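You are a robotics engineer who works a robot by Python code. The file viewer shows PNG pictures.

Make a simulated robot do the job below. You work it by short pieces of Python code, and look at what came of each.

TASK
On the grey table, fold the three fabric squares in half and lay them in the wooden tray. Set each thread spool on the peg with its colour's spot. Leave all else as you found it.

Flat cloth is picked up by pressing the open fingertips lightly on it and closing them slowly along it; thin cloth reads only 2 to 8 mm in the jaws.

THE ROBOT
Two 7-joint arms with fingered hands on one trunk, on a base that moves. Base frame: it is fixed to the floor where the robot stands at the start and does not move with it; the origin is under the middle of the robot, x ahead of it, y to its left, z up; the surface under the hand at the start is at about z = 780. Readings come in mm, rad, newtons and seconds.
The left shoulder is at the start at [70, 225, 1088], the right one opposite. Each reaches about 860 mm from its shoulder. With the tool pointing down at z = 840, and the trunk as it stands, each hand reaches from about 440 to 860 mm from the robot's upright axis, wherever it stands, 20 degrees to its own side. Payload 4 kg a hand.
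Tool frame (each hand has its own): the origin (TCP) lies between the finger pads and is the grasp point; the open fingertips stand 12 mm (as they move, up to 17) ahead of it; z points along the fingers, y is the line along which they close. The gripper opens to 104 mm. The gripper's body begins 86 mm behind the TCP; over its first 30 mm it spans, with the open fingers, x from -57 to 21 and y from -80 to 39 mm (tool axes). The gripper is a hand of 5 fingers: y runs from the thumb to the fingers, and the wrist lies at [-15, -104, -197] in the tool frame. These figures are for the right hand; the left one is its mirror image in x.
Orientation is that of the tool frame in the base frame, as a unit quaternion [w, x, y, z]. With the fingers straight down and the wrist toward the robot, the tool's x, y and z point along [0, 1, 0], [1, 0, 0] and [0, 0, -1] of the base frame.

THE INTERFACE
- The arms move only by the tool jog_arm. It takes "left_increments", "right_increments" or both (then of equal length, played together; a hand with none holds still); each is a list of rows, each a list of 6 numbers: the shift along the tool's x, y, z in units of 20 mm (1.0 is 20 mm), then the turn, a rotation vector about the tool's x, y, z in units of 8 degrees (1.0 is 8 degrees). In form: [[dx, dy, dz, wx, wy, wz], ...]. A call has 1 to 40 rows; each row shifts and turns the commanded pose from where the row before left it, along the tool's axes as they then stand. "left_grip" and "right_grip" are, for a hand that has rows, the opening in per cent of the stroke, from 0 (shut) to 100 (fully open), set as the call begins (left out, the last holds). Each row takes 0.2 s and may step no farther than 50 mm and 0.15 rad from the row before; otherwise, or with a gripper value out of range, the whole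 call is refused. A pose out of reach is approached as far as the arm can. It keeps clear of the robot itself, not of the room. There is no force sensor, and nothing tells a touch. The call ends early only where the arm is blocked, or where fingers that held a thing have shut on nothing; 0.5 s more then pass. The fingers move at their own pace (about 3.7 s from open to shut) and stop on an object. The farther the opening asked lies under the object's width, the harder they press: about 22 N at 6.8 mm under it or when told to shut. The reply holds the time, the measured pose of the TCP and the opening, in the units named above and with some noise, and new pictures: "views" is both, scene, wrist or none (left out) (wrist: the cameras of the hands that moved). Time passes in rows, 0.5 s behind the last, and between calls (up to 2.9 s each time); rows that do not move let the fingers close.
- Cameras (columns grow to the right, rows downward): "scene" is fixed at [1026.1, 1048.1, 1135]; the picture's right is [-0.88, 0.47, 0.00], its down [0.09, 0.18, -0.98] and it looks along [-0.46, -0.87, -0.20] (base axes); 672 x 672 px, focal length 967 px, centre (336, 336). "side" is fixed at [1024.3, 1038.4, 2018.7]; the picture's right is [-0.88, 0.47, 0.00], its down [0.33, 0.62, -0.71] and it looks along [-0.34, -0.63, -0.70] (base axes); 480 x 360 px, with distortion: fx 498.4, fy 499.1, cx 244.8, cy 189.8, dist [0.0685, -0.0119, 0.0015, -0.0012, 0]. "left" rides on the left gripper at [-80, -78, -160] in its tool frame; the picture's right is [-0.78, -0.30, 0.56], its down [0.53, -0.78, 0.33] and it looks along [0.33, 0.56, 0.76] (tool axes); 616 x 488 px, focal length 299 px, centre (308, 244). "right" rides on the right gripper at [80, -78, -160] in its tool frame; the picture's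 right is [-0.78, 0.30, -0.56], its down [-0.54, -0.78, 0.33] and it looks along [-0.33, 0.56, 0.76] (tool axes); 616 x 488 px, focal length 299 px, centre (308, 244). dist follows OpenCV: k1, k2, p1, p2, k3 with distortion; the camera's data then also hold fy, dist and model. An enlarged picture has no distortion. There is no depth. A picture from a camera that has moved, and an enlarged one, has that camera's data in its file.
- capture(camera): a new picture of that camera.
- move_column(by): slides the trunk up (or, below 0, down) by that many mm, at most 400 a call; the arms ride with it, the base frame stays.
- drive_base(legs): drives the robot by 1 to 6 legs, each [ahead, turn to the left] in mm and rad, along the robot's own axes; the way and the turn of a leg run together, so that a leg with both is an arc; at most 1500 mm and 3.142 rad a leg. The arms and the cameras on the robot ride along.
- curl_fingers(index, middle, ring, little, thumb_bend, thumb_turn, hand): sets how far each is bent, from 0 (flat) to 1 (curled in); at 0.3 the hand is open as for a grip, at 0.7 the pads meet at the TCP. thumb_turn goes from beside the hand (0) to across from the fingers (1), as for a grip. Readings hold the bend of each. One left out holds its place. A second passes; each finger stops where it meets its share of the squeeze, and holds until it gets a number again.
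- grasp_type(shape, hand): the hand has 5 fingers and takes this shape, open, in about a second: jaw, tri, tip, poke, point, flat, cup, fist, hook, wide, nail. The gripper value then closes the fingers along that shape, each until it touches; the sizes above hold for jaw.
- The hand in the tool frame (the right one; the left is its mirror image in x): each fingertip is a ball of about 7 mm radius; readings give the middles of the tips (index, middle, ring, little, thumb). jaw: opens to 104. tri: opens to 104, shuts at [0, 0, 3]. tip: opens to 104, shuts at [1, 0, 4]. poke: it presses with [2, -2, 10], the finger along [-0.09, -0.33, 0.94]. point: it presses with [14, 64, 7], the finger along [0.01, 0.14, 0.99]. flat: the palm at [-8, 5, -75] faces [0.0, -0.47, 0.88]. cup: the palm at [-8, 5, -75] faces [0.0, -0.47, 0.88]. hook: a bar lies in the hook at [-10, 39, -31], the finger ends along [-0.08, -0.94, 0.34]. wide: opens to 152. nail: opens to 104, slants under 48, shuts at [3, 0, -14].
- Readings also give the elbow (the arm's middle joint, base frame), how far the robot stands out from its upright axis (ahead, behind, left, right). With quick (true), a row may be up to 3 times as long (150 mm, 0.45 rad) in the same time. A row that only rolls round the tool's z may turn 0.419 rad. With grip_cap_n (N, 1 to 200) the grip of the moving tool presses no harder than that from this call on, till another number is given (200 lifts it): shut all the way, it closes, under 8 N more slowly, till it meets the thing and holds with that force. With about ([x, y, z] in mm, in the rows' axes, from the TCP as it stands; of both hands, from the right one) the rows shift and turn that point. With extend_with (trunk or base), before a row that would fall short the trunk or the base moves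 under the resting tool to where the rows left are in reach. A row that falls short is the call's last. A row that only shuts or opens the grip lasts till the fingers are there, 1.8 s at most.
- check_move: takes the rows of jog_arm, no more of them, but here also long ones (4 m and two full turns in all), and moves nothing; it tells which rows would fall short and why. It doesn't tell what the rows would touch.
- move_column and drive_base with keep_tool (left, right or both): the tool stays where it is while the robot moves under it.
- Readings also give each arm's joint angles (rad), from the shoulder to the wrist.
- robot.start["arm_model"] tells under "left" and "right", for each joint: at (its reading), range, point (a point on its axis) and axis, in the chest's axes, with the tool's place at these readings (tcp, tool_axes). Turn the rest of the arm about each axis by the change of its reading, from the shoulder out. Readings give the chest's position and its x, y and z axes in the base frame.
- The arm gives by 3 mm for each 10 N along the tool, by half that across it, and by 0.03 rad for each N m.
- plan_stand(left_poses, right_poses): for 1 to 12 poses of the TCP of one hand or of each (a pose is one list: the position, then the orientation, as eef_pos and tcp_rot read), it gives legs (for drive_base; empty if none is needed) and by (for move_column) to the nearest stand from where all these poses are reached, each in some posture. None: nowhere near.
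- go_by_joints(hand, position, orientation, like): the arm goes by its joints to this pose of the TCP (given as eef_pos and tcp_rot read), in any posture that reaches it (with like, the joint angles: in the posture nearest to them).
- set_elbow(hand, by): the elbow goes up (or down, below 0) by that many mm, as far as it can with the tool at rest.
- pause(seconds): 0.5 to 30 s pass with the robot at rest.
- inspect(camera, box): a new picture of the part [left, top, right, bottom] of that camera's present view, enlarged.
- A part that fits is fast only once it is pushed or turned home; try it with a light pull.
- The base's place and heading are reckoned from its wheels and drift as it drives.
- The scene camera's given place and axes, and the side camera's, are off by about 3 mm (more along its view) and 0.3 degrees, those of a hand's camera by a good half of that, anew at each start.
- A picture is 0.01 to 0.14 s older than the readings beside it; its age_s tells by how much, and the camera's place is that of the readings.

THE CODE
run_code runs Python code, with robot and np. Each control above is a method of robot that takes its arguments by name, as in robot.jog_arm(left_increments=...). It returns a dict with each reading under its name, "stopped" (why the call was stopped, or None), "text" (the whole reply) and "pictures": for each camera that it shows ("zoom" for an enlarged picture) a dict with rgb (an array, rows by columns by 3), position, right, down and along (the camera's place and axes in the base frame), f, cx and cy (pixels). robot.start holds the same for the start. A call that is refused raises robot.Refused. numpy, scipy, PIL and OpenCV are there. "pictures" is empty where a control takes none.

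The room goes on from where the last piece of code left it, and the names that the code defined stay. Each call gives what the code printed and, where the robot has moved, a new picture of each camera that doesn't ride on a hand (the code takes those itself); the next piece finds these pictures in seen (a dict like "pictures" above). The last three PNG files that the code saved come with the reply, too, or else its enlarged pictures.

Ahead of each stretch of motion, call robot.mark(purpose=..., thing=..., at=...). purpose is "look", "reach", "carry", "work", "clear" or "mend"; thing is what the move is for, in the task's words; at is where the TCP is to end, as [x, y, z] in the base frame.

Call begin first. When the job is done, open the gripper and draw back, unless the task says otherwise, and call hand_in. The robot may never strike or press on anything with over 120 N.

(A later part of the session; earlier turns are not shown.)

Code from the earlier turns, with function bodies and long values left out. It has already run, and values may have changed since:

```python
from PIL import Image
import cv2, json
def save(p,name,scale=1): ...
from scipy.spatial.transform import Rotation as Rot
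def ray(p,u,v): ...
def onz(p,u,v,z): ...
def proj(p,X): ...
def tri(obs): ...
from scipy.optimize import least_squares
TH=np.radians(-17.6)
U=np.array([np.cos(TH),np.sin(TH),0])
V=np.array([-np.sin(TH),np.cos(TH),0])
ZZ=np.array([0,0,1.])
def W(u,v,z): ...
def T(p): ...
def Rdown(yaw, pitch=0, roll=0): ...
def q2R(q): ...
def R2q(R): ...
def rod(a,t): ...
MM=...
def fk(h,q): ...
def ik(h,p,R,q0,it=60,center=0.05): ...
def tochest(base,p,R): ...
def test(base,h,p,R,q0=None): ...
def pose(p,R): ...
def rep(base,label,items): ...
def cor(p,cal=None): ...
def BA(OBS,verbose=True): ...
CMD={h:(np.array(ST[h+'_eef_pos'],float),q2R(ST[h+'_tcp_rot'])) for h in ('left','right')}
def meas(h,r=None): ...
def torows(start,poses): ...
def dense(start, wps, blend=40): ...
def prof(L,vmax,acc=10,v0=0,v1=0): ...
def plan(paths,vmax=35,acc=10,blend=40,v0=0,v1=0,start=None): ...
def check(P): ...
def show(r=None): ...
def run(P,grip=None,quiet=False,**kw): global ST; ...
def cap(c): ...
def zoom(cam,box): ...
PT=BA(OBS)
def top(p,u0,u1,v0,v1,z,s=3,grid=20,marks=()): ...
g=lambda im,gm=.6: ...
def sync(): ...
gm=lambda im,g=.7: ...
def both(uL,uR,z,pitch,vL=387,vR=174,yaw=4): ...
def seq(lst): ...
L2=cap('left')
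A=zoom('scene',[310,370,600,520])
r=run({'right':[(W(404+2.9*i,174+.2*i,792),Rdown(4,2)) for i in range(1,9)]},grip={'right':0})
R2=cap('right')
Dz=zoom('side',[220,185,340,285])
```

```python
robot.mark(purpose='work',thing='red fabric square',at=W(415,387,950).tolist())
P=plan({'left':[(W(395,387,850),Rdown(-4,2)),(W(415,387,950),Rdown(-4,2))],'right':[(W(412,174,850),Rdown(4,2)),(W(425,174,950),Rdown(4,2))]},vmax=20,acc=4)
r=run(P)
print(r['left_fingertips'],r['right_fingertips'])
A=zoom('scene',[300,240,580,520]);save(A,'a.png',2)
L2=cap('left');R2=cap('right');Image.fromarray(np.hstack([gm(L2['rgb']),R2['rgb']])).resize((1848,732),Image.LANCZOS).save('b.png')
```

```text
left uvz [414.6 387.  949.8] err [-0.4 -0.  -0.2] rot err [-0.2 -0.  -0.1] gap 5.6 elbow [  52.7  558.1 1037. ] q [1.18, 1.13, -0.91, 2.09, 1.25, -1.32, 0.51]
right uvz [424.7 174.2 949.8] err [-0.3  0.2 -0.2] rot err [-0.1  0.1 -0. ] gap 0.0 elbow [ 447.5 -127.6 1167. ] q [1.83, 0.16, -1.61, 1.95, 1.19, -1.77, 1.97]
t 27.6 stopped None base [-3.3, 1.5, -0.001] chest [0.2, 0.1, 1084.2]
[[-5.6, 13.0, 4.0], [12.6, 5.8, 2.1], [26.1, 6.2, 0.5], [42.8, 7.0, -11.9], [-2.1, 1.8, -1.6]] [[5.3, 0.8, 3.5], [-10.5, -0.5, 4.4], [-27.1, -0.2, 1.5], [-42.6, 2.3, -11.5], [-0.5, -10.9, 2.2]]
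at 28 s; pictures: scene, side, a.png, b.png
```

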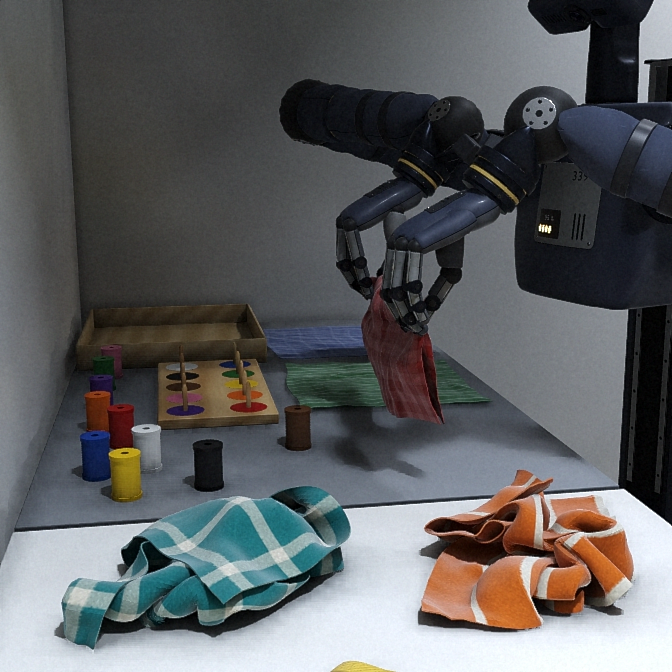

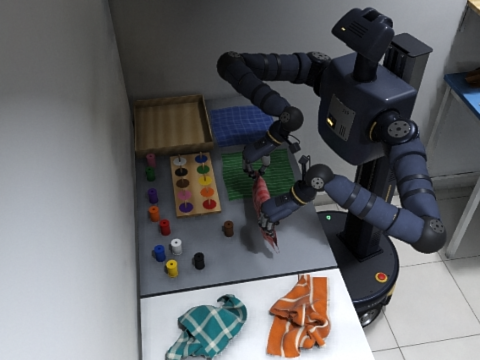

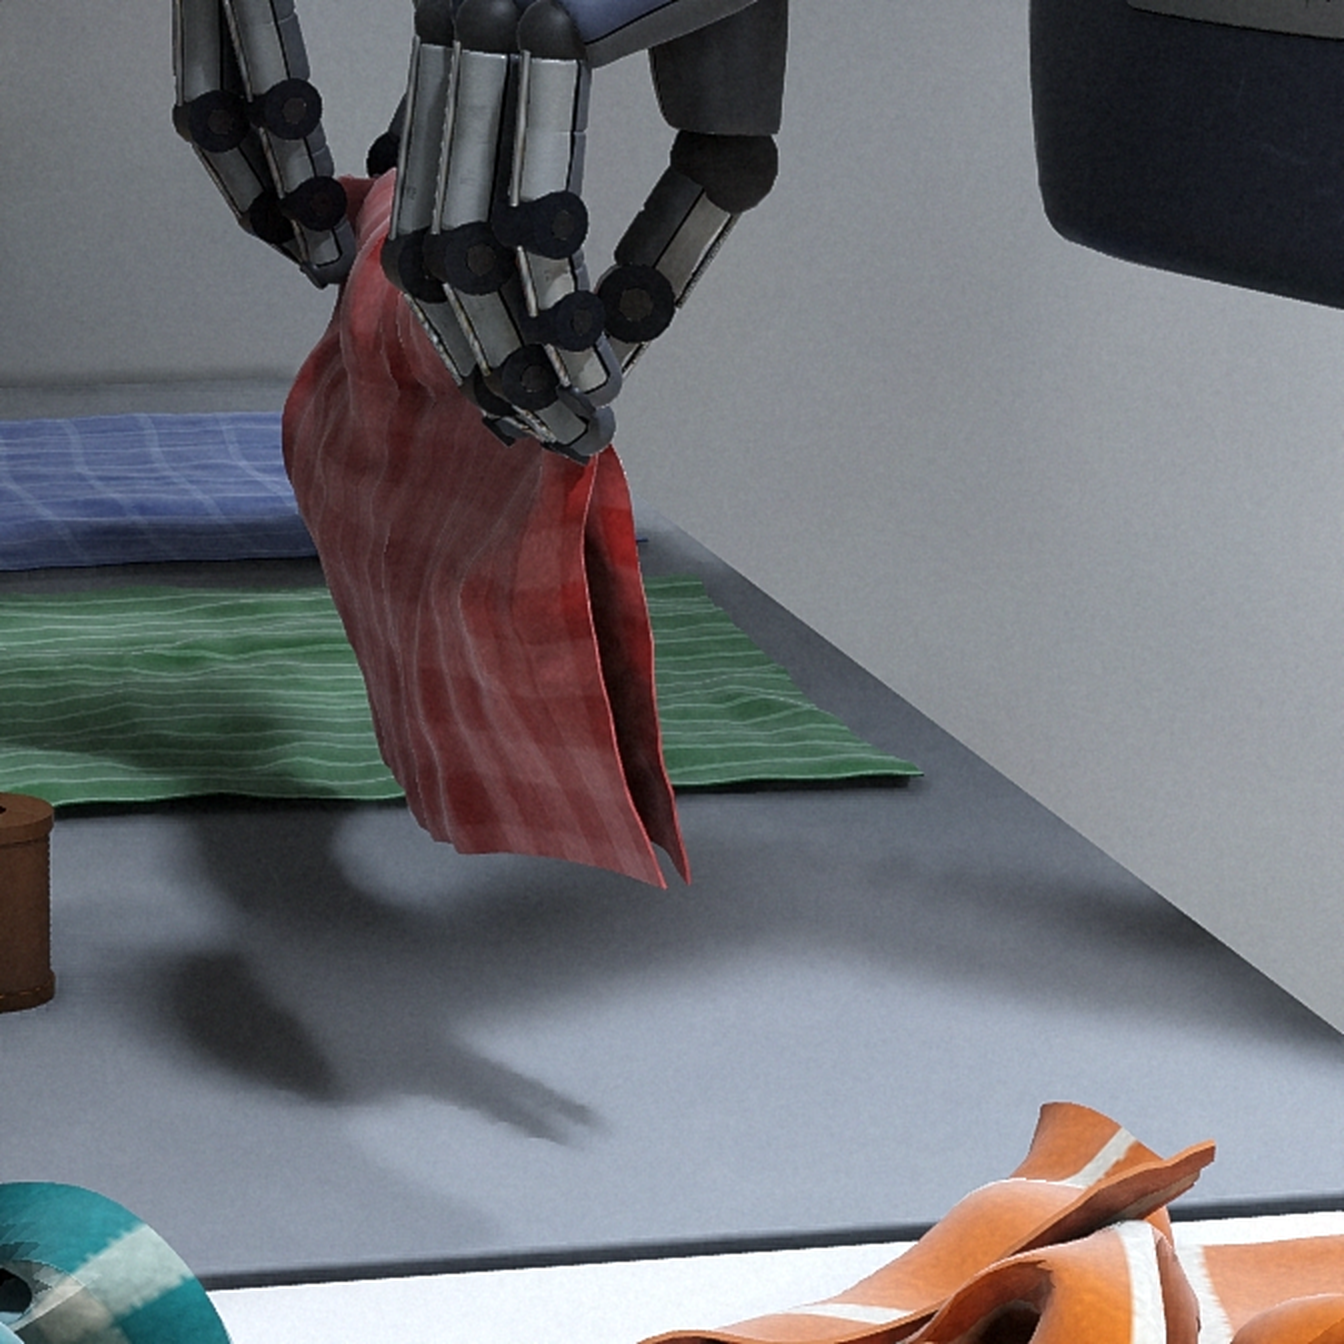

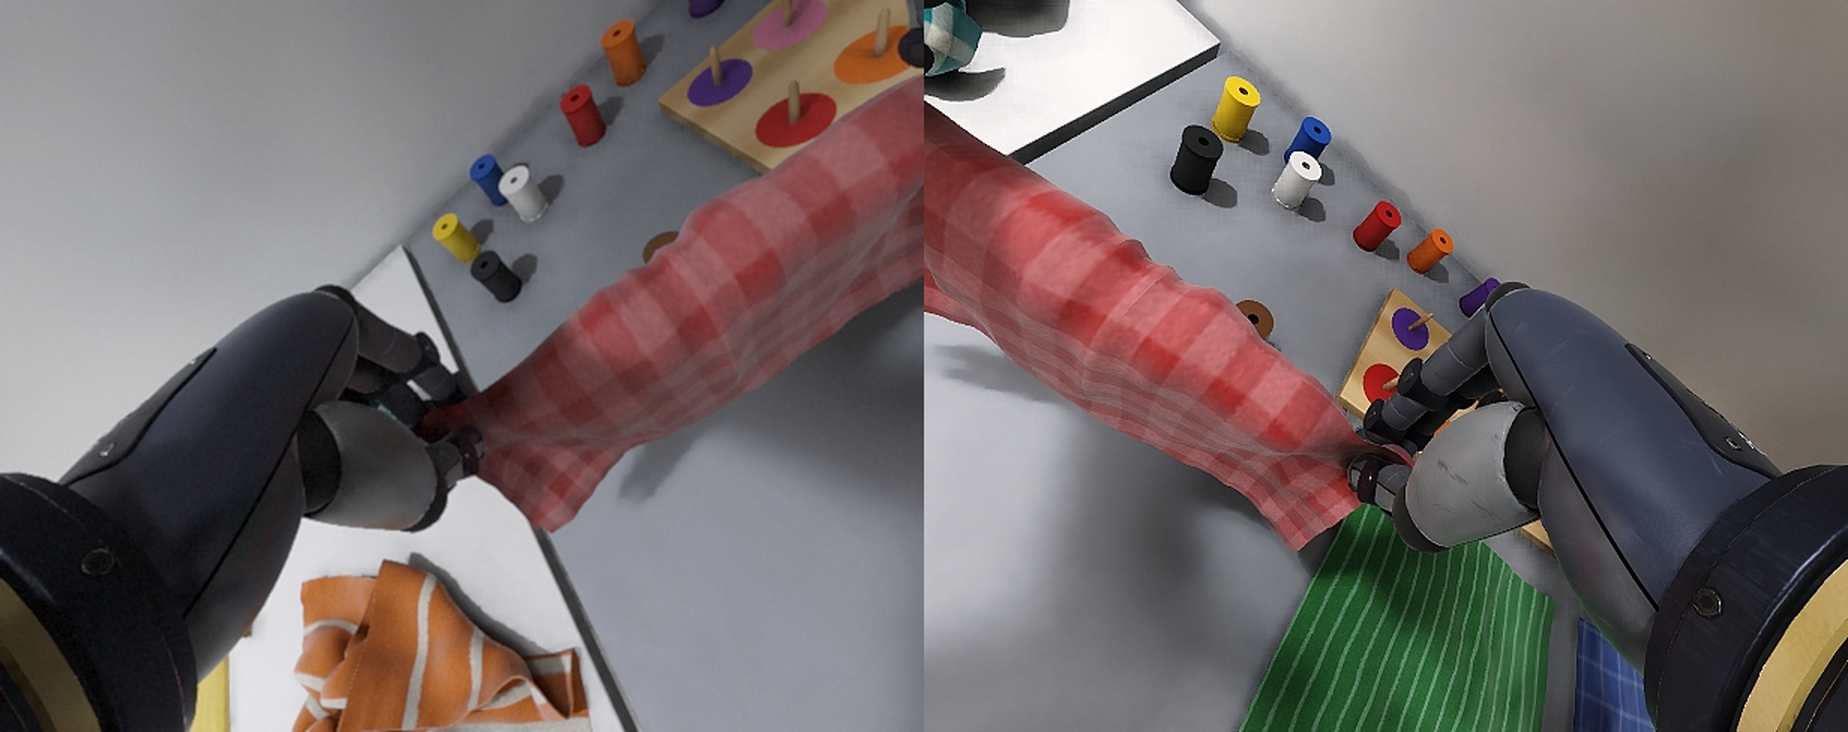

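```python
def arc(x,y,th,d,a):
    if abs(a)<1e-6: return x+d*np.cos(th),y+d*np.sin(th),th
    r_=d/a; return x+r_*(np.sin(th+a)-np.sin(th)),y-r_*(np.cos(th+a)-np.cos(th)),th+a
def wristd(base,h,p,R):
    pc,Rc=tochest(base,p,R);w=pc+Rc@np.array([15 if h=='left' else -15,-104,-197]);return np.linalg.norm(w-MM[h]['P'][1]),w
tr=[(765,885,25),(700,850,25),(600,802,20)]
for d in (0,40,80,120):
  for a in (-25,-32,-39):
    x,y,th=arc(-3.3,1.5,0,d,np.radians(a));base=(x,y,th,1084)
    s=f'd{d} a{a} uv{T([x,y,0])[:2]} '
    for h,v,yw in (('left',-236,-4),('right',-449,4)):
        s+=h[0]+' tray '+' '.join(f'{wristd(base,h,W(u,v,z),Rdown(yw,p))[0]:.0f}' for u,z,p in tr)
        for u,z in ((368,791),(430,950)):
            e,m,i,q,pts=test(base,h,W(u,v+30,z),Rdown(yw,2));s+=f' | blue e{e:.0f} m{m:.2f}j{i+1} wr{np.round(pts[5][:2]).astype(int)}'
        s+=' || '
    print(s)
```

```text
d0 a-25 uv[-3.6  0.4] l tray 654 611 561 | blue e0 m0.20j2 wr[ 283 -148] | blue e0 m0.27j2 wr[ 345 -140] || r tray 608 554 487 | blue e0 m0.29j4 wr[ 316 -405] | blue e0 m0.43j4 wr[ 378 -397] || 
d0 a-32 uv[-3.6  0.4] l tray 626 584 535 | blue e0 m0.29j6 wr[ 299 -113] | blue e0 m0.40j2 wr[359 -97] || r tray 632 578 509 | blue e0 m0.36j4 wr[ 363 -363] | blue e0 m0.51j4 wr[ 423 -348] || 
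d0 a-39 uv[-3.6  0.4] l tray 598 556 508 | blue e0 m0.28j6 wr[311 -76] | blue e0 m0.45j6 wr[368 -53] || r tray 659 604 533 | blue e0 m0.44j4 wr[ 405 -316] | blue e0 m0.61j4 wr[ 463 -294] || 
d40 a-25 uv[35.9  4. ] l tray 627 587 540 | blue e0 m0.12j2 wr[ 244 -157] | blue e0 m0.22j2 wr[ 306 -149] || r tray 573 522 457 | blue e0 m0.21j4 wr[ 278 -413] | blue e0 m0.33j4 wr[ 339 -405] || 
d40 a-32 uv[35.9  1.5] l tray 598 558 514 | blue e0 m0.22j2 wr[ 261 -124] | blue e0 m0.34j2 wr[ 321 -108] || r tray 597 544 477 | blue e0 m0.26j4 wr[ 325 -374] | blue e0 m0.39j4 wr[ 386 -359] || 
d40 a-39 uv[35.6 -0.9] l tray 568 529 486 | blue e0 m0.25j6 wr[274 -89] | blue e0 m0.45j6 wr[331 -66] || r tray 622 569 500 | blue e0 m0.33j4 wr[ 368 -329] | blue e0 m0.48j4 wr[ 426 -307] || 
d80 a-25 uv[75.5  7.5] l tray 601 564 522 | blue e0 m0.04j2 wr[ 206 -166] | blue e0 m0.16j2 wr[ 267 -158] || r tray 540 490 428 | blue e0 m0.14j4 wr[ 239 -422] | blue e0 m0.23j4 wr[ 300 -414] || 
d80 a-32 uv[75.3  2.6] l tray 571 534 494 | blue e0 m0.13j2 wr[ 223 -135] | blue e0 m0.28j2 wr[ 283 -119] || r tray 562 510 446 | blue e0 m0.18j4 wr[ 288 -385] | blue e0 m0.29j4 wr[ 348 -370] || 
d80 a-39 uv[74.8 -2.2] l tray 540 504 466 | blue e0 m0.22j2 wr[ 237 -102] | blue e0 m0.39j2 wr[294 -79] || r tray 586 533 467 | blue e0 m0.23j4 wr[ 331 -342] | blue e0 m0.36j4 wr[ 389 -320] || 
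d120 a-25 uv[115.  11.] l tray 578 543 506 | blue e47 m0.03j2 wr[ 190 -166] | blue e0 m0.10j2 wr[ 228 -166] || r tray 507 459 402 | blue e0 m0.09j4 wr[ 200 -431] | blue e0 m0.15j4 wr[ 262 -423] || 
d120 a-32 uv[114.8   3.7] l tray 546 512 478 | blue e0 m0.03j2 wr[ 185 -145] | blue e0 m0.21j2 wr[ 245 -130] || r tray 527 477 416 | blue e0 m0.10j4 wr[ 250 -396] | blue e0 m0.19j4 wr[ 310 -380] || 
d120 a-39 uv[114.   -3.5] l tray 513 480 448 | blue e0 m0.11j2 wr[ 200 -115] | blue e0 m0.32j2 wr[257 -92] || r tray 550 499 435 | blue e0 m0.14j4 wr[ 294 -355] | blue e0 m0.25j4 wr[ 352 -333] ||
at 28 s; pictures: none, as the robot has not moved
```

```python
robot.mark(purpose='carry',thing='red fabric square',at=W(640,-236,803).tolist())
r=robot.drive_base(legs=[[45,-0.61]]);ST=r;sync();show()
A=zoom('side',[120,60,360,260]);save(A,'a.png',3)
L2=cap('left');R2=cap('right');Image.fromarray(np.hstack([gm(L2['rgb']),R2['rgb']])).resize((1848,732),Image.LANCZOS).save('b.png')
```

```text
left uvz [606.1  76.4 949.5] err [0. 0. 0.] rot err [0. 0. 0.] gap 5.4 elbow [ 409.7  424.8 1037. ] q [1.18, 1.13, -0.91, 2.09, 1.25, -1.32, 0.51]
right uvz [ 490.8 -103.   949.5] err [0. 0. 0.] rot err [0. 0. 0.] gap 0.0 elbow [ 334.7 -363.8 1167. ] q [1.83, 0.16, -1.61, 1.94, 1.19, -1.77, 1.97]
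t 30.4 stopped None base [40.0, -13.7, -0.621] chest [41.9, -11.8, 1084.2]
at 32 s; pictures: scene, side, a.png, b.png
```

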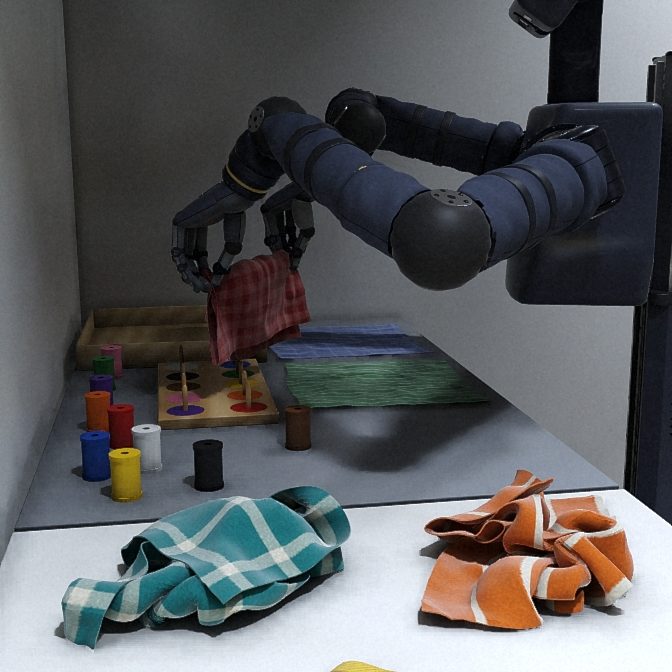

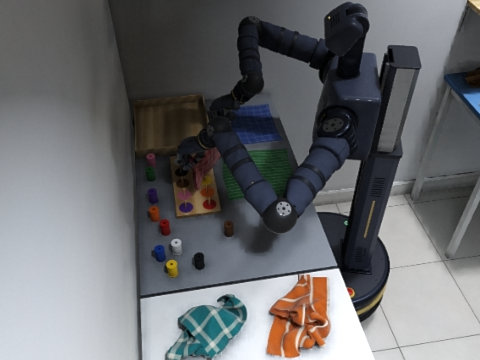

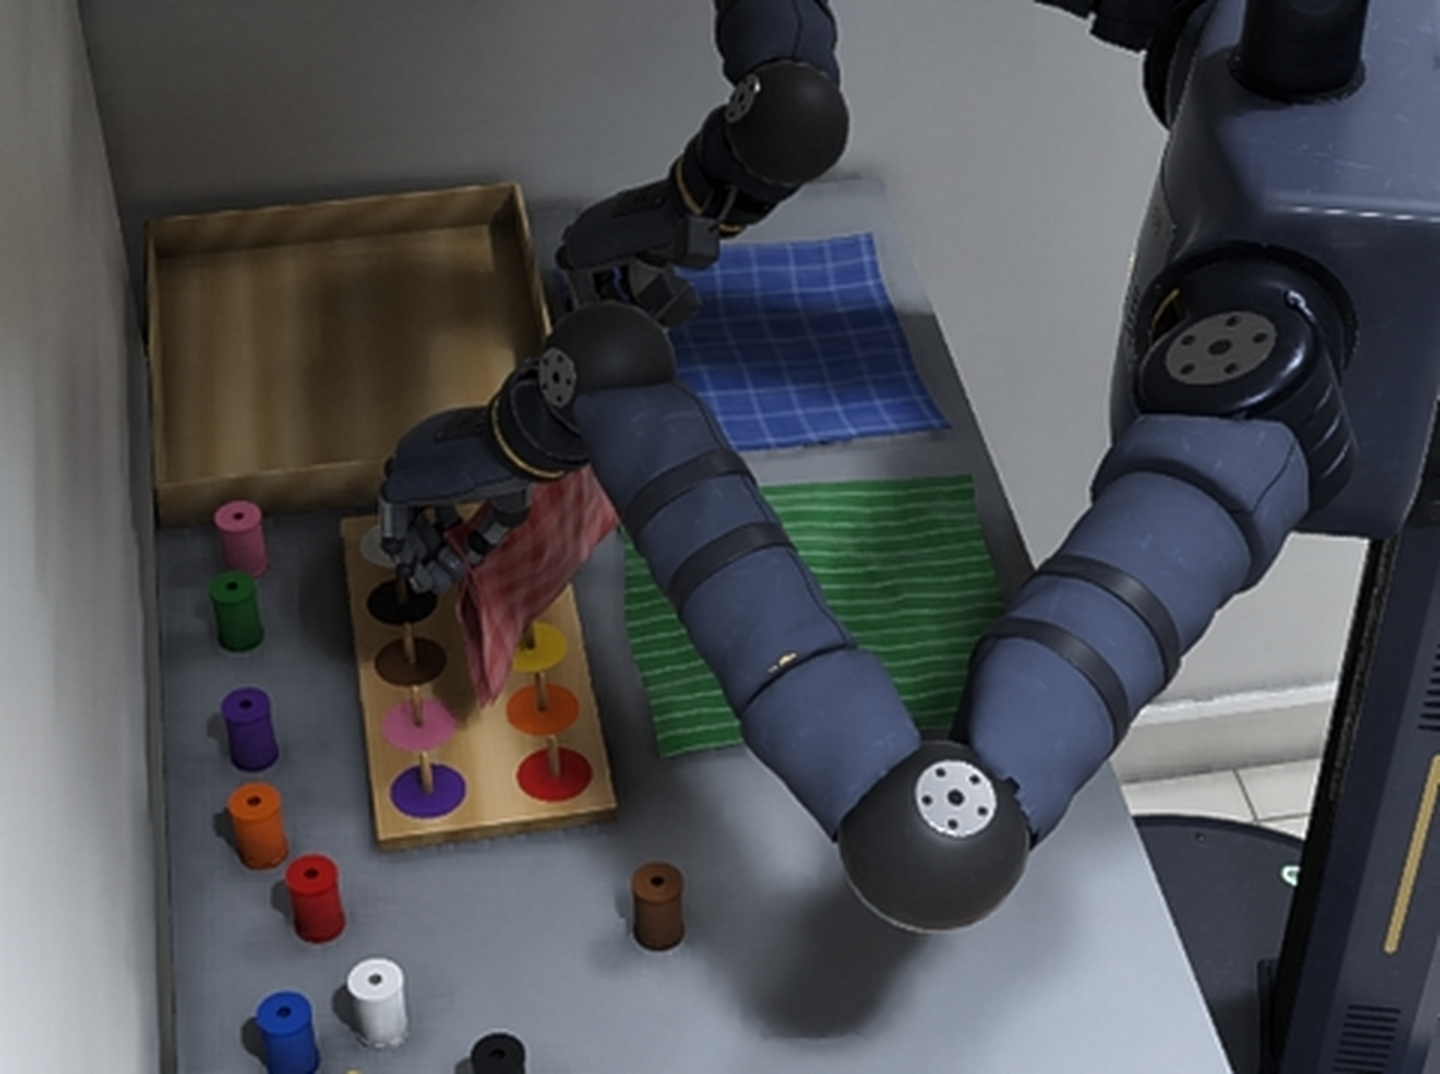

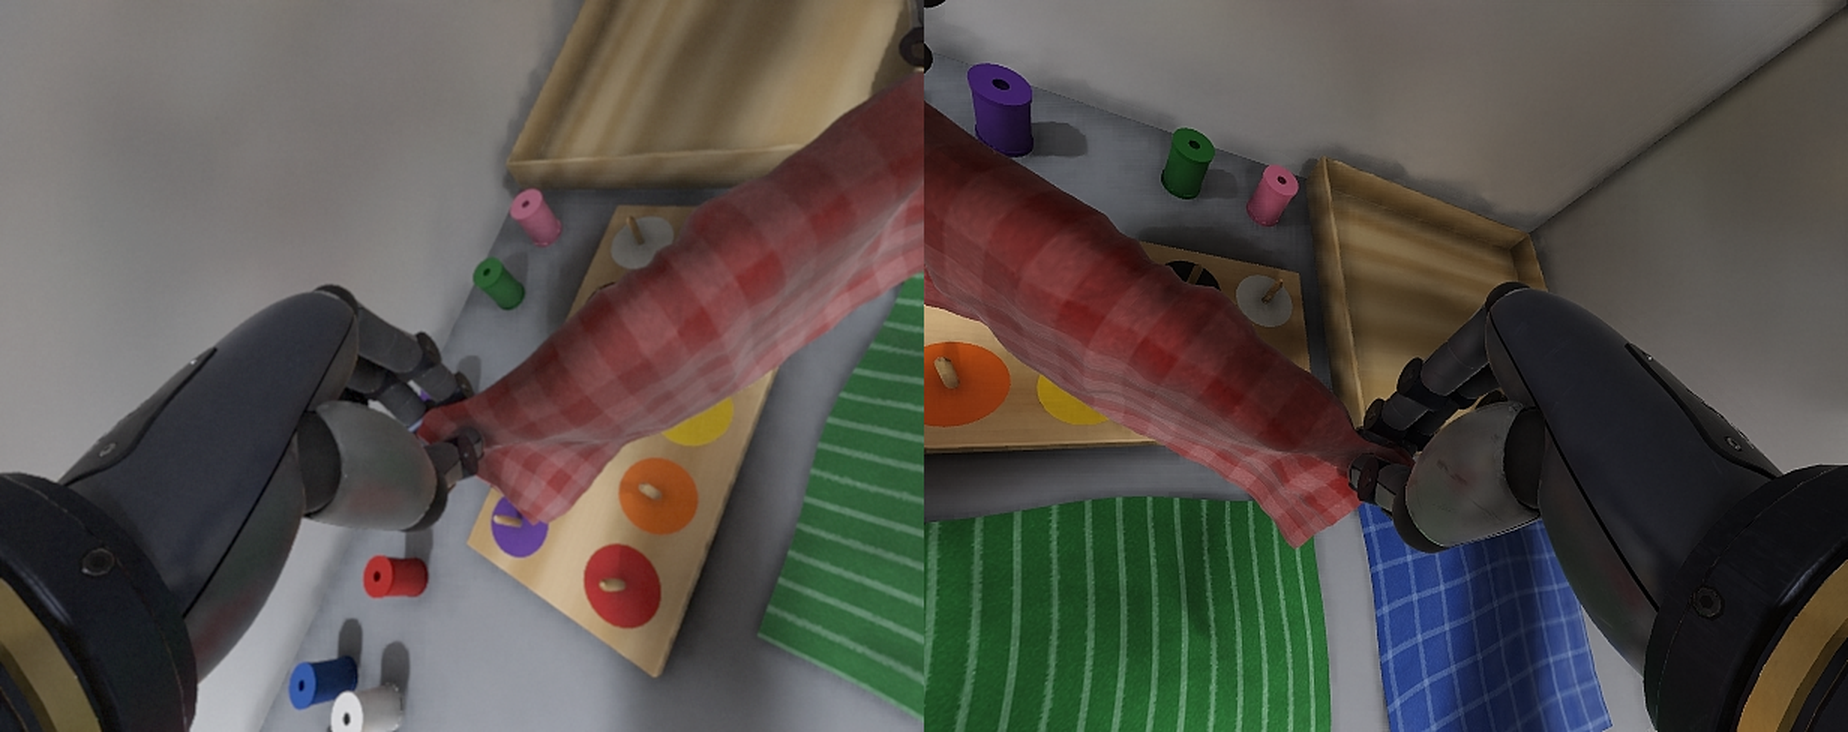

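```python
LM={k:T(P) for k,P in PT.items()}
TH0=TH;U0=U.copy();V0=V.copy();ORG=np.zeros(3)
def setframe(x):
    global ORG,TH,U,V
    ORG=np.array([x[0],x[1],0.]);TH=TH0+np.radians(x[2])
    U=np.array([np.cos(TH),np.sin(TH),0]);V=np.array([-np.sin(TH),np.cos(TH),0])
def W(u,v,z): return ORG+U*u+V*v+ZZ*z
def Tv(p): p=np.array(p,float); return np.stack([p@U,p@V,p[...,2]],-1)
def T(p): return Tv(np.array(p,float)-ORG)
_cor=cor
def cor(p,cal=None):
    q=_cor(p,cal)
    if p['cam'] in ('scene','side'):
        Rz=Rot.from_euler('z',TH-TH0).as_matrix()
        q['position']=Rz@q['position']+ORG
        for k in ('right','down','along'): q[k]=Rz@q[k]
    return q
FR=np.zeros(3)
def locate(obs):
    global FR
    cp=[(cor(p),k,u,v) for p,k,u,v in obs]
    def f(x):
        setframe(x);return np.concatenate([proj(p,W(*LM[k]))-[u,v] for p,k,u,v in cp])
    s=least_squares(f,FR,loss='soft_l1');FR=s.x;setframe(FR);print('frame',np.round(FR,2).tolist(),'res',np.round(s.fun,1))
def top(p,u0,u1,v0,v1,z,s=3,grid=20,marks=()):
    p=cor(p)
    uu,vv=np.meshgrid(u1-(np.arange(int((u1-u0)*s))+.5)/s,v1-(np.arange(int((v1-v0)*s))+.5)/s,indexing='ij')
    X=ORG+uu[...,None]*U+vv[...,None]*V+ZZ*z
    px=(proj(p,X)-.5).astype(np.float32)
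    px[((X-p['position'])@p['along'])<=0]=-10
    im=cv2.remap(np.ascontiguousarray(p['rgb']),px[...,0],px[...,1],cv2.INTER_CUBIC)
    if grid:
        for u in range(int(np.ceil(u0/grid))*grid,int(u1),grid):
            y=int((u1-u)*s);cv2.line(im,(0,y),(8,y),(255,255,0),1);cv2.putText(im,str(u),(10,y+4),0,.4,(255,255,0),1)
            for v in range(int(np.ceil(v0/grid))*grid,int(v1),grid): cv2.circle(im,(int((v1-v)*s),y),1,(255,255,0),-1)
        for v in range(int(np.ceil(v0/grid))*grid,int(v1),grid):
            x=int((v1-v)*s);cv2.line(im,(x,0),(x,8),(255,255,0),1);cv2.putText(im,str(v),(x-12,20),0,.4,(255,255,0),1)
    for u,v in marks: cv2.drawMarker(im,(int((v1-v)*s),int((u1-u)*s)),(0,255,255),cv2.MARKER_CROSS,14,1)
    return im
def show(r=None):
    r=r or ST
    for h in ('left','right'):
        p,R=meas(h,r)
        print(h,'uvz',T(p),'err',Tv(p-CMD[h][0]),'rot err',np.degrees(Rot.from_matrix(R@CMD[h][1].T).as_rotvec()),'gap',r[h+'_finger_gap'],'elbow',T(r[h+'_elbow']),'q',np.round(r[h+'_joint angles'],2).tolist())
    print('t',r['time'],'stopped',r['stopped'],'base',r['robot x, y, heading'],'chest',r['chest position'])
o=[(L2,k,u/1.5,v/1.5) for k,u,v in [('s_pink',525,204),('s_green',487,271),('s_red',377,576),('s_blue',302,686),('s_white',346,719),('p_red',622,586),('p_orange',658,496)]]+[(R2,k,(u-924)/1.5,v/1.5) for k,u,v in [('s_purple',1001,85),('s_green',1195,145),('s_pink',1282,180),('p_white',1264,301)]]
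locate(o)
A=cor(A)
print('tray',[T(onz(A,u/3,v/3,821)) for u,v in [(146,222),(519,184),(156,486)]],'blue',[T(onz(A,u/3,v/3,786)) for u,v in [(872,234),(951,427)]],'green',[T(onz(A,u/3,v/3,786)) for u,v in [(972,476),(664,756)]])
def pair(u,v,z,pitch=2,yaw=0,sep=213,du=10,yw=4):
    c,s=np.cos(np.radians(yaw)),np.sin(np.radians(yaw));out={}
    for h,sg in (('left',1),('right',-1)):
        a,b=-sg*du/2,sg*sep/2
        out[h]=(W(u+c*a-s*b,v+s*a+c*b,z),Rdown(yaw-sg*yw,pitch))
    return out
def pairpath(wps,vmax=30,acc=7,blend=40,v0=0,v1=0,**kw):
    # wps: (u,v,z,pitch,yaw); both hands move as one rigid pair
    Pn=np.array(wps,float);sc=np.array([1,1,1,5,5.]);Q=Pn*sc
    out=[Q[0]]
    for i in range(1,len(Q)-1):
        a,b,c=Q[i-1:i+2];la=np.linalg.norm(b-a);lc=np.linalg.norm(c-b)
        ra=min(blend,la*(1 if i==1 else .5));rc=min(blend,lc*(1 if i==len(Q)-2 else .5))
        for t in np.linspace(0,1,15): out.append((1-t)**2*(b+(a-b)*ra/la)+2*t*(1-t)*b+t*t*(b+(c-b)*rc/lc))
    out.append(Q[-1]);out=np.array(out);d=np.diff(out,axis=0)
    s=np.r_[0,np.cumsum(np.maximum(np.linalg.norm(d[:,:3],axis=1),np.linalg.norm(d[:,3:],axis=1))+1e-9)]
    return seq([pair(*[np.interp(f*s[-1],s,out[:,j])/sc[j] for j in range(5)],**kw) for f in prof(s[-1],vmax,acc,v0,v1)])
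def pairnow():
    pl,pr=T(CMD['left'][0]),T(CMD['right'][0]);c=(pl+pr)/2
    y=(Tv(CMD['left'][1][:,1])+Tv(CMD['right'][1][:,1]))/2
    return [c[0],c[1],c[2],np.degrees(np.arcsin(y[2])),np.degrees(np.arctan2(y[1],y[0]))]
print(pairnow())
P=pairpath([pairnow(),(700,-300,945,15,-3),(750,-342,905,20,0)]);print(len(P['left']),check(P))
```

```text
frame [0.34, -0.35, -0.29] res [ 0.8  0.4  0.3  0.7  0.4  0.2  0.2 -0.2  0.7 -0.2 -0.9 -0.8 -0.7 -0.8 -0.8  0.1 -0.7  0.5 -0.8  0.6  0.6  0.3]
tray [array([ 804.9, -503.6,  821. ]), array([ 514. , -504.1,  821. ]), array([ 805.4, -180.7,  821. ])] blue [array([ 242.4, -436.9,  786. ]), array([ 237.5, -188.2,  786. ])] green [array([ 235.7, -131.3,  786. ]), array([496.5, 105.5, 786. ])]
[np.float64(548.0638998363949), np.float64(-10.32878649652286), np.float64(949.5), np.float64(2.01272362971256), np.float64(-35.18848997527693)]
18 every row is in reach
left fingertips at the last pose, as now bent (base frame): [[647.0, -465.0, 906.0], [647.0, -445.0, 905.0], [652.0, -431.0, 906.0], [655.0, -415.0, 919.0], [638.0, -456.0, 907.0]]
right fingertips at the last pose, as now bent (base frame): [[584.0, -656.0, 902.0], [579.0, -670.0, 901.0], [575.0, -686.0, 904.0], [568.0, -701.0, 916.0], [572.0, -658.0, 899.0]]
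at 32 s; pictures: scene, side
```

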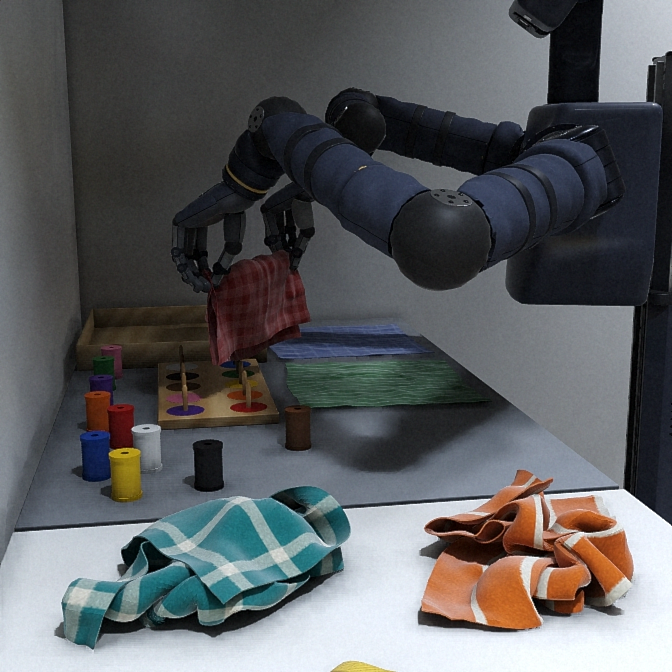

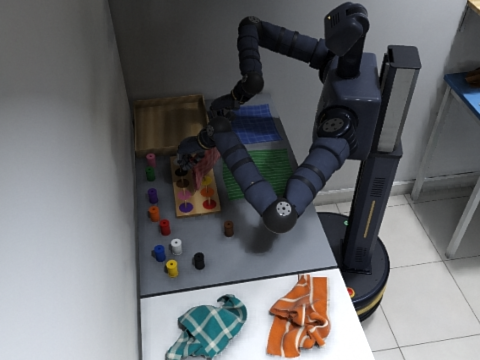

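```python
P=pairpath([pairnow(),(715,-335,948,18,-1),(750,-342,905,25,0)],blend=50)
r=run(P)
A=zoom('scene',[50,200,290,400]);save(A,'a.png',2)
L2=cap('left');R2=cap('right');Image.fromarray(np.hstack([gm(L2['rgb']),gm(R2['rgb'])])).resize((1848,732),Image.LANCZOS).save('b.png')
B=zoom('side',[120,60,240,170]);save(B,'c.png',2)
```

```text
STOPPED time: 34.9
left_eef_pos: [607.3, -297.5, 950.1]
left_tcp_rot: [0.092, 0.889, 0.447, 0.042]
left_finger_gap: 2.6
left_shape: jaw
left_bend: [0.65, 0.71, 0.71, 0.71, 0.74, 1.0]
left_fingertips: [[-6.6, 12.2, 4.0], [11.1, 4.4, 2.8], [26.7, 4.9, 1.3], [43.5, 5.7, -12.6], [-2.6, 1.9, -1.1]]
left_joint angles: [1.306, 0.515, -1.108, 1.775, 0.648, -1.518, 1.03]
left_elbow: [548.0, 84.0, 1014.0]
right_eef_pos: [506.0, -463.2, 950.7]
right_tcp_rot: [0.088, 0.852, 0.514, 0.049]
right_finger_gap: 0.0
right_shape: jaw
right_bend: [0.71, 0.72, 0.72, 0.71, 0.65, 1.0]
right_fingertips: [[5.3, -0.2, 2.4], [-10.3, -1.9, 3.0], [-27.1, -0.2, 1.5], [-42.6, 2.3, -11.5], [-0.5, -10.9, 2.2]]
right_joint angles: [1.761, 0.623, -1.709, 1.731, 0.958, -1.096, 1.173]
right_elbow: [91.0, -539.0, 1134.0]
left joints allow a turn about the tool's z of: [2.793, -2.443]
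right joints allow a turn about the tool's z of: [2.443, -2.443]
trunk travel left (down, up): [-578.0, 362.0]
robot x, y, heading: [39.7, -13.4, -0.619]
stands out: [680.0, 270.0, 450.0, 470.0]
chest position: [40.5, -7.7, 1083.0]
chest axes: [[0.8159, -0.5782, 0.0035], [0.5782, 0.8159, -0.0035], [-0.0008, 0.0049, 1.0]]
stopped in row 11 (right hand): the arm was blocked; the commanded pose is now the measured one
left uvz [668.9 -96.4 950.1] err [-76.1 139.1  45.1] rot err [  6.2  11.9 -14.8] gap 2.6 elbow [ 495.3  248.5 1014. ] q [1.31, 0.52, -1.11, 1.78, 0.65, -1.52, 1.03]
right uvz [ 623.4 -285.2  950.7] err [-131.6  163.3   45.7] rot err [  4.4  12.7 -13.9] gap 0.0 elbow [ 251.7 -484.8 1134. ] q [1.76, 0.62, -1.71, 1.73, 0.96, -1.1, 1.17]
t 34.9 stopped stopped in row 11 (right hand): the arm was blocked; the commanded pose is now the measured one base [39.7, -13.4, -0.619] chest [40.5, -7.7, 1083.0]
at 36 s; pictures: scene, side, a.png, b.png, c.png
```

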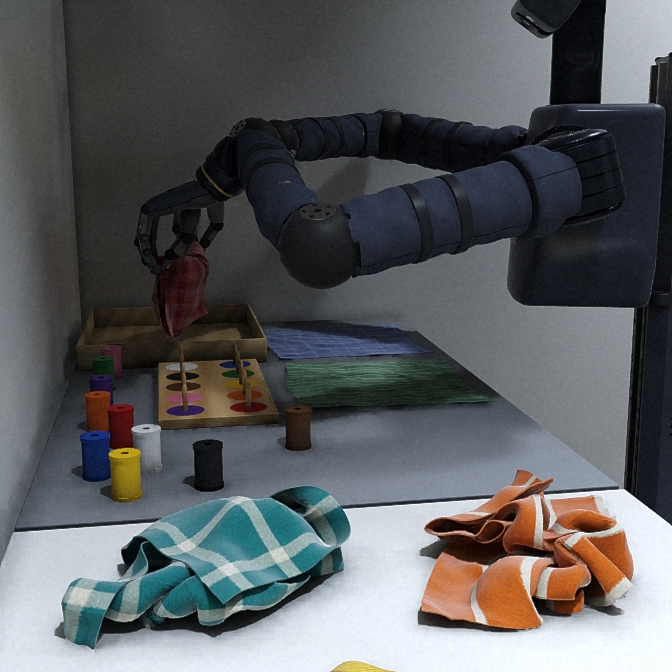

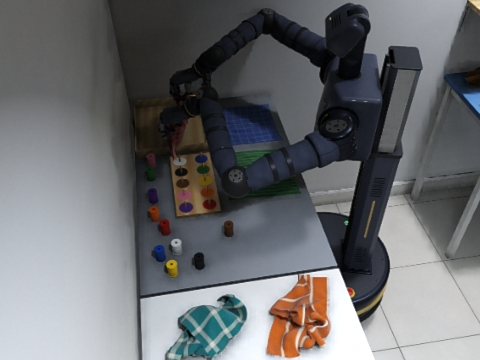

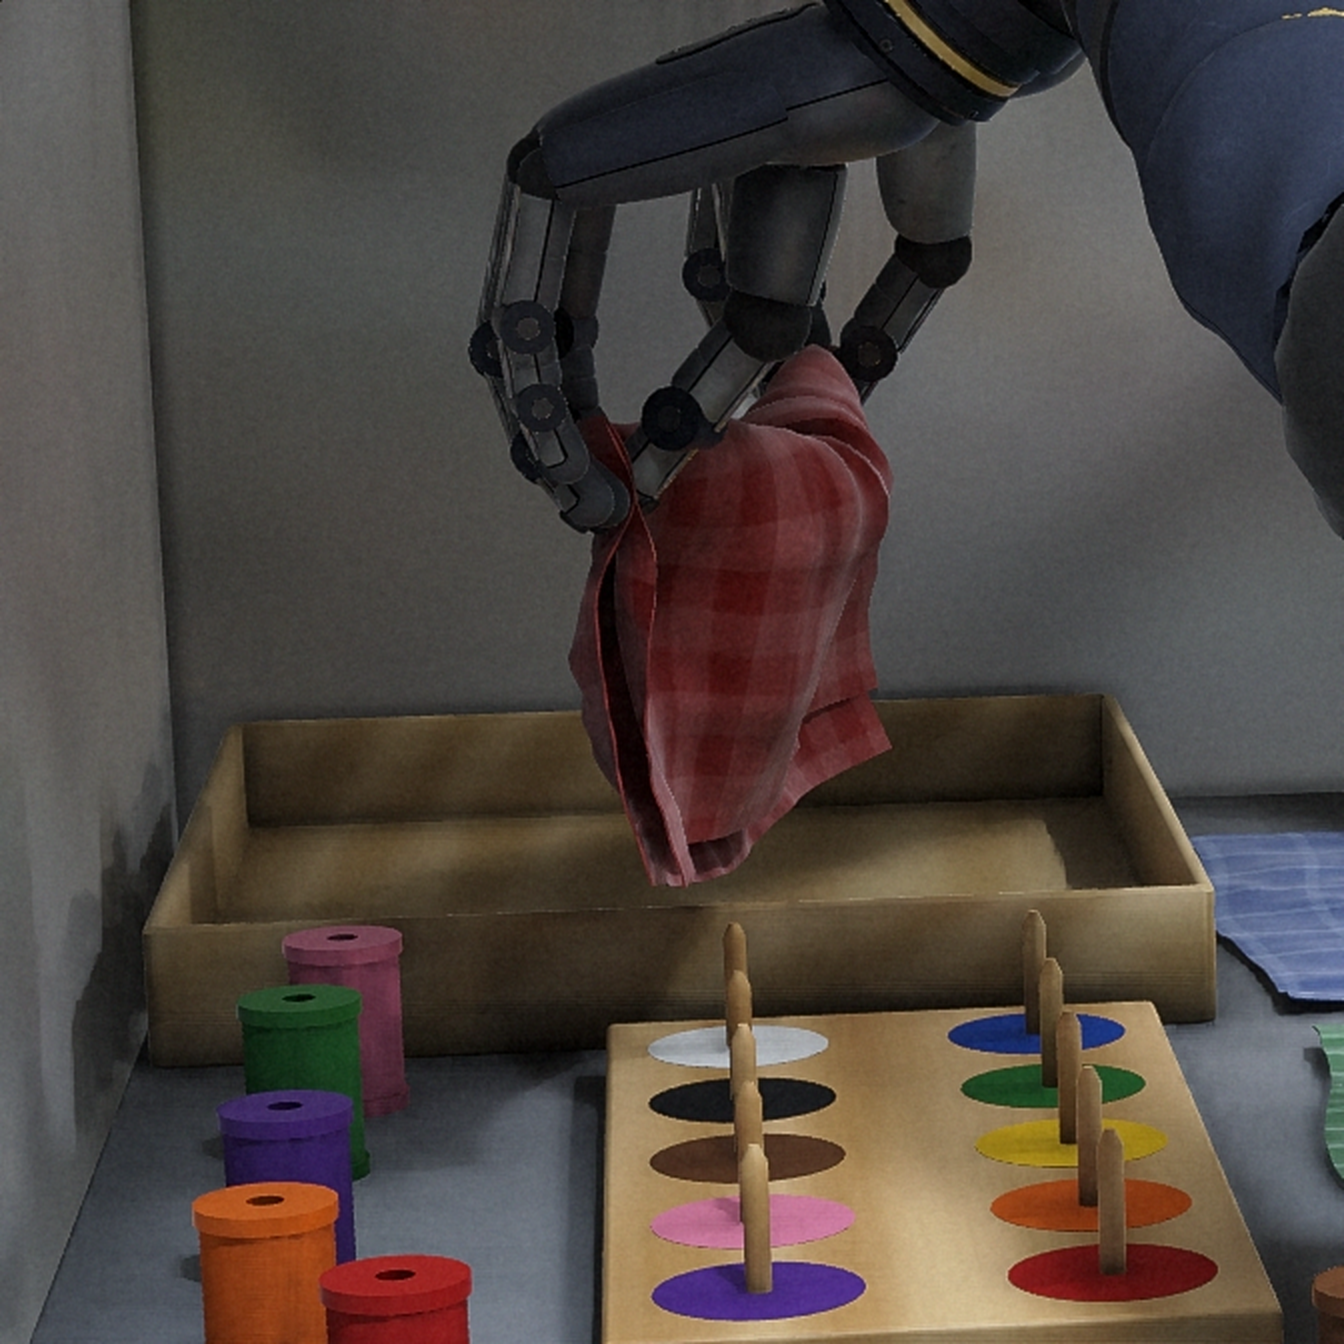

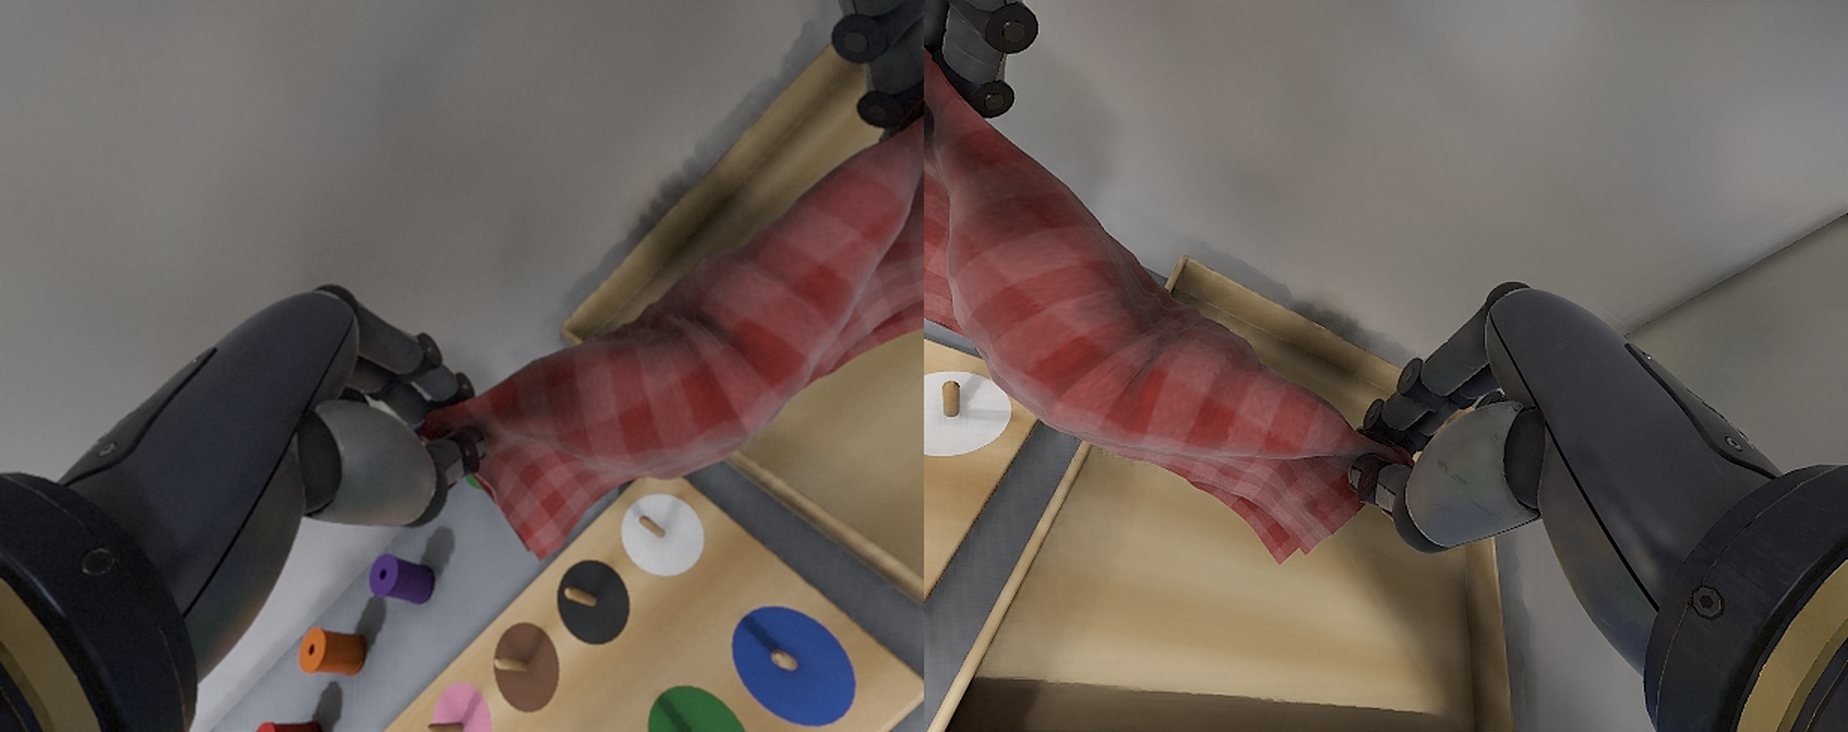

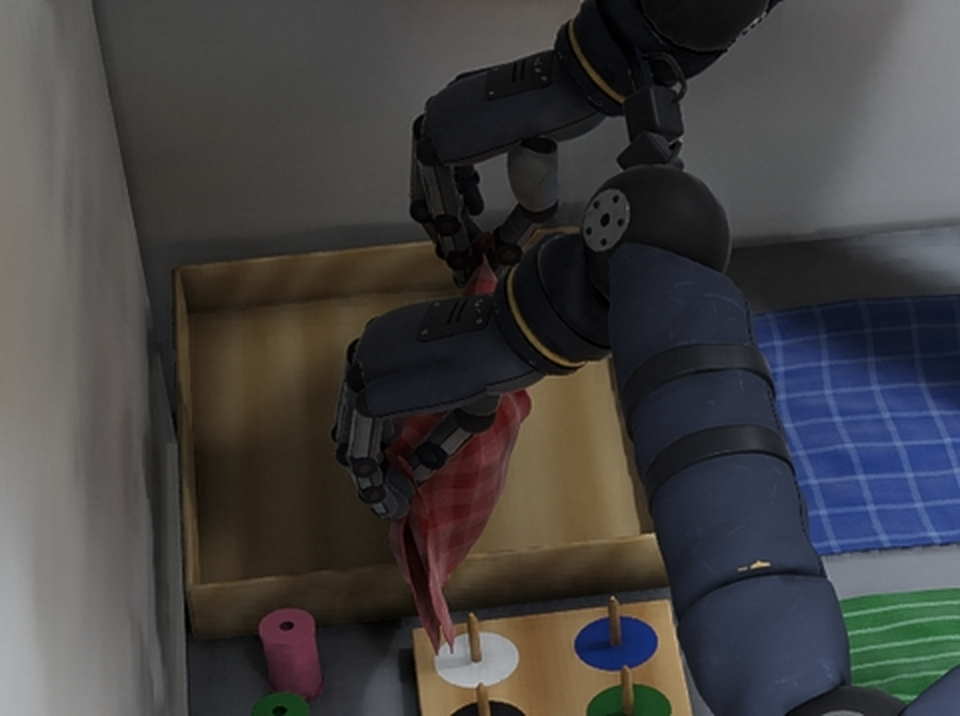

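```python
sync()
def track(h,q,poses,w=None,k=0.0):
    # minimum-norm tracking of chest-frame poses
    m=MM[h];q=np.array(q,float);out=[];w=np.ones(7) if w is None else w
    mid=m['rng'].mean(1);half=(m['rng'][:,1]-m['rng'][:,0])/2
    for p,R in poses:
        for it in range(6):
            pp,RR,pts,ax=fk(h,q)
            e=np.r_[(p-pp)/300,Rot.from_matrix(R@RR.T).as_rotvec()]
            J=np.vstack([np.cross(ax,pp-pts).T/300,ax.T]);Wi=np.diag(1/w)
            Ji=Wi@J.T@np.linalg.inv(J@Wi@J.T+1e-5*np.eye(6))
            dq=Ji@e
            if it==0 and k:
                x=(q-mid)/half;dq=dq+(np.eye(7)-Ji@J)@(-k*np.sign(x)*np.maximum(0,np.abs(x)-.8))
            q=q+dq*min(1,.3/max(1e-9,np.abs(dq).max()))
        out.append(q.copy())
    return out
hist={'right':[([0.761,0.735,-0.311,2.016,0.759,-1.805,0.532],[1.66,0.05,-1.73,2.04,1.06,-1.79,2.2]),([1.66,0.05,-1.73,2.04,1.06,-1.79,2.2],[1.56,0.04,-1.87,2.01,0.93,-1.72,2.25]),([1.58,0.11,-1.89,1.91,0.88,-1.62,2.13],[1.83,0.16,-1.61,1.95,1.19,-1.77,1.97]),([1.83,0.16,-1.61,1.95,1.19,-1.77,1.97],[1.761,0.623,-1.709,1.731,0.958,-1.096,1.173])],
'left':[([1.382,0.895,-0.986,2.068,1.089,-1.695,0.993],[0.99,1.3,-1.03,2.23,1.11,-1.09,0.57]),([0.99,1.3,-1.03,2.23,1.11,-1.09,0.57],[0.86,1.27,-1.09,2.18,0.94,-0.96,0.61]),([0.85,1.23,-1.08,2.14,0.9,-0.93,0.61],[1.18,1.13,-0.91,2.09,1.25,-1.32,0.51]),([1.18,1.13,-0.91,2.09,1.25,-1.32,0.51],[1.306,0.515,-1.108,1.775,0.648,-1.518,1.03])]}
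for k in (0,1.5):
  for h in hist:
    for a,b in hist[h]:
        A_=fk(h,np.array(a));B_=fk(h,np.array(b));at,L=dense(A_[:2],[B_[:2]])
        q=track(h,a,[at(f) for f in np.linspace(0,1,20)[1:]],k=k)[-1]
        print(k,h,'elbow pred',fk(h,q)[2][3],'true',B_[2][3],np.round(q-b,2).tolist())
```

```text
0 right elbow pred [ 313.9 -179.1 -218.2] true [ 399.4 -221.6   26.5] [-0.85, -0.13, 0.61, -0.0, -0.98, -0.53, -0.86]
0 right elbow pred [ 400.2 -219.2  -10. ] true [ 400.2 -219.    -9.3] [-0.0, 0.0, 0.0, 0.0, -0.0, -0.0, -0.0]
0 right elbow pred [ 387.8 -257.7   84.4] true [ 388.  -257.7   83.8] [0.0, -0.0, -0.0, 0.0, 0.0, 0.0, 0.0]
0 right elbow pred [ 344.9 -401.4   50.5] true [ 344.9 -401.4   50.3] [0.0, -0.0, -0.0, -0.0, 0.0, 0.0, 0.0]
0 left elbow pred [163.1 538.5 -48. ] true [163.1 538.4 -48.8] [0.01, 0.0, -0.01, 0.0, 0.0, 0.0, 0.0]
0 left elbow pred [163.1 535.1 -66.6] true [162.8 535.  -67.7] [0.01, 0.0, -0.01, 0.0, 0.0, 0.0, 0.0]
0 left elbow pred [217.3 517.4 -45.1] true [217.9 516.8 -47.6] [0.02, 0.01, -0.02, -0.0, 0.0, 0.01, 0.0]
0 left elbow pred [357.9 372.3 -67.9] true [357.9 372.  -68.7] [0.0, 0.0, -0.0, -0.0, 0.0, 0.0, 0.0]
1.5 right elbow pred [ 399.9 -226.5  -19.1] true [ 399.4 -221.6   26.5] [-0.14, 0.02, 0.11, -0.0, -0.11, -0.13, -0.09]
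1.5 right elbow pred [ 397.6 -201.8   36.9] true [ 400.2 -219.    -9.3] [0.15, -0.05, -0.11, -0.0, 0.1, 0.14, 0.09]
1.5 right elbow pred [ 375.3 -253.7  123.3] true [ 388.  -257.7   83.8] [0.13, -0.01, -0.12, 0.0, 0.09, 0.13, 0.05]
1.5 right elbow pred [ 342.9 -398.9   67.1] true [ 344.9 -401.4   50.3] [0.07, -0.01, -0.09, -0.0, 0.03, 0.05, 0.04]
1.5 left elbow pred [163.3 539.  -44.7] true [163.1 538.4 -48.8] [0.04, 0.01, -0.05, 0.0, 0.0, 0.01, 0.01]
1.5 left elbow pred [163.1 535.1 -66.6] true [162.8 535.  -67.7] [0.01, 0.0, -0.01, 0.0, 0.0, 0.0, 0.0]
1.5 left elbow pred [217.3 517.4 -45.1] true [217.9 516.8 -47.6] [0.02, 0.01, -0.02, -0.0, 0.0, 0.01, 0.0]
1.5 left elbow pred [357.9 372.3 -67.9] true [357.9 372.  -68.7] [0.0, 0.0, -0.0, -0.0, 0.0, 0.0, 0.0]
at 36 s; pictures: none, as the robot has not moved
```

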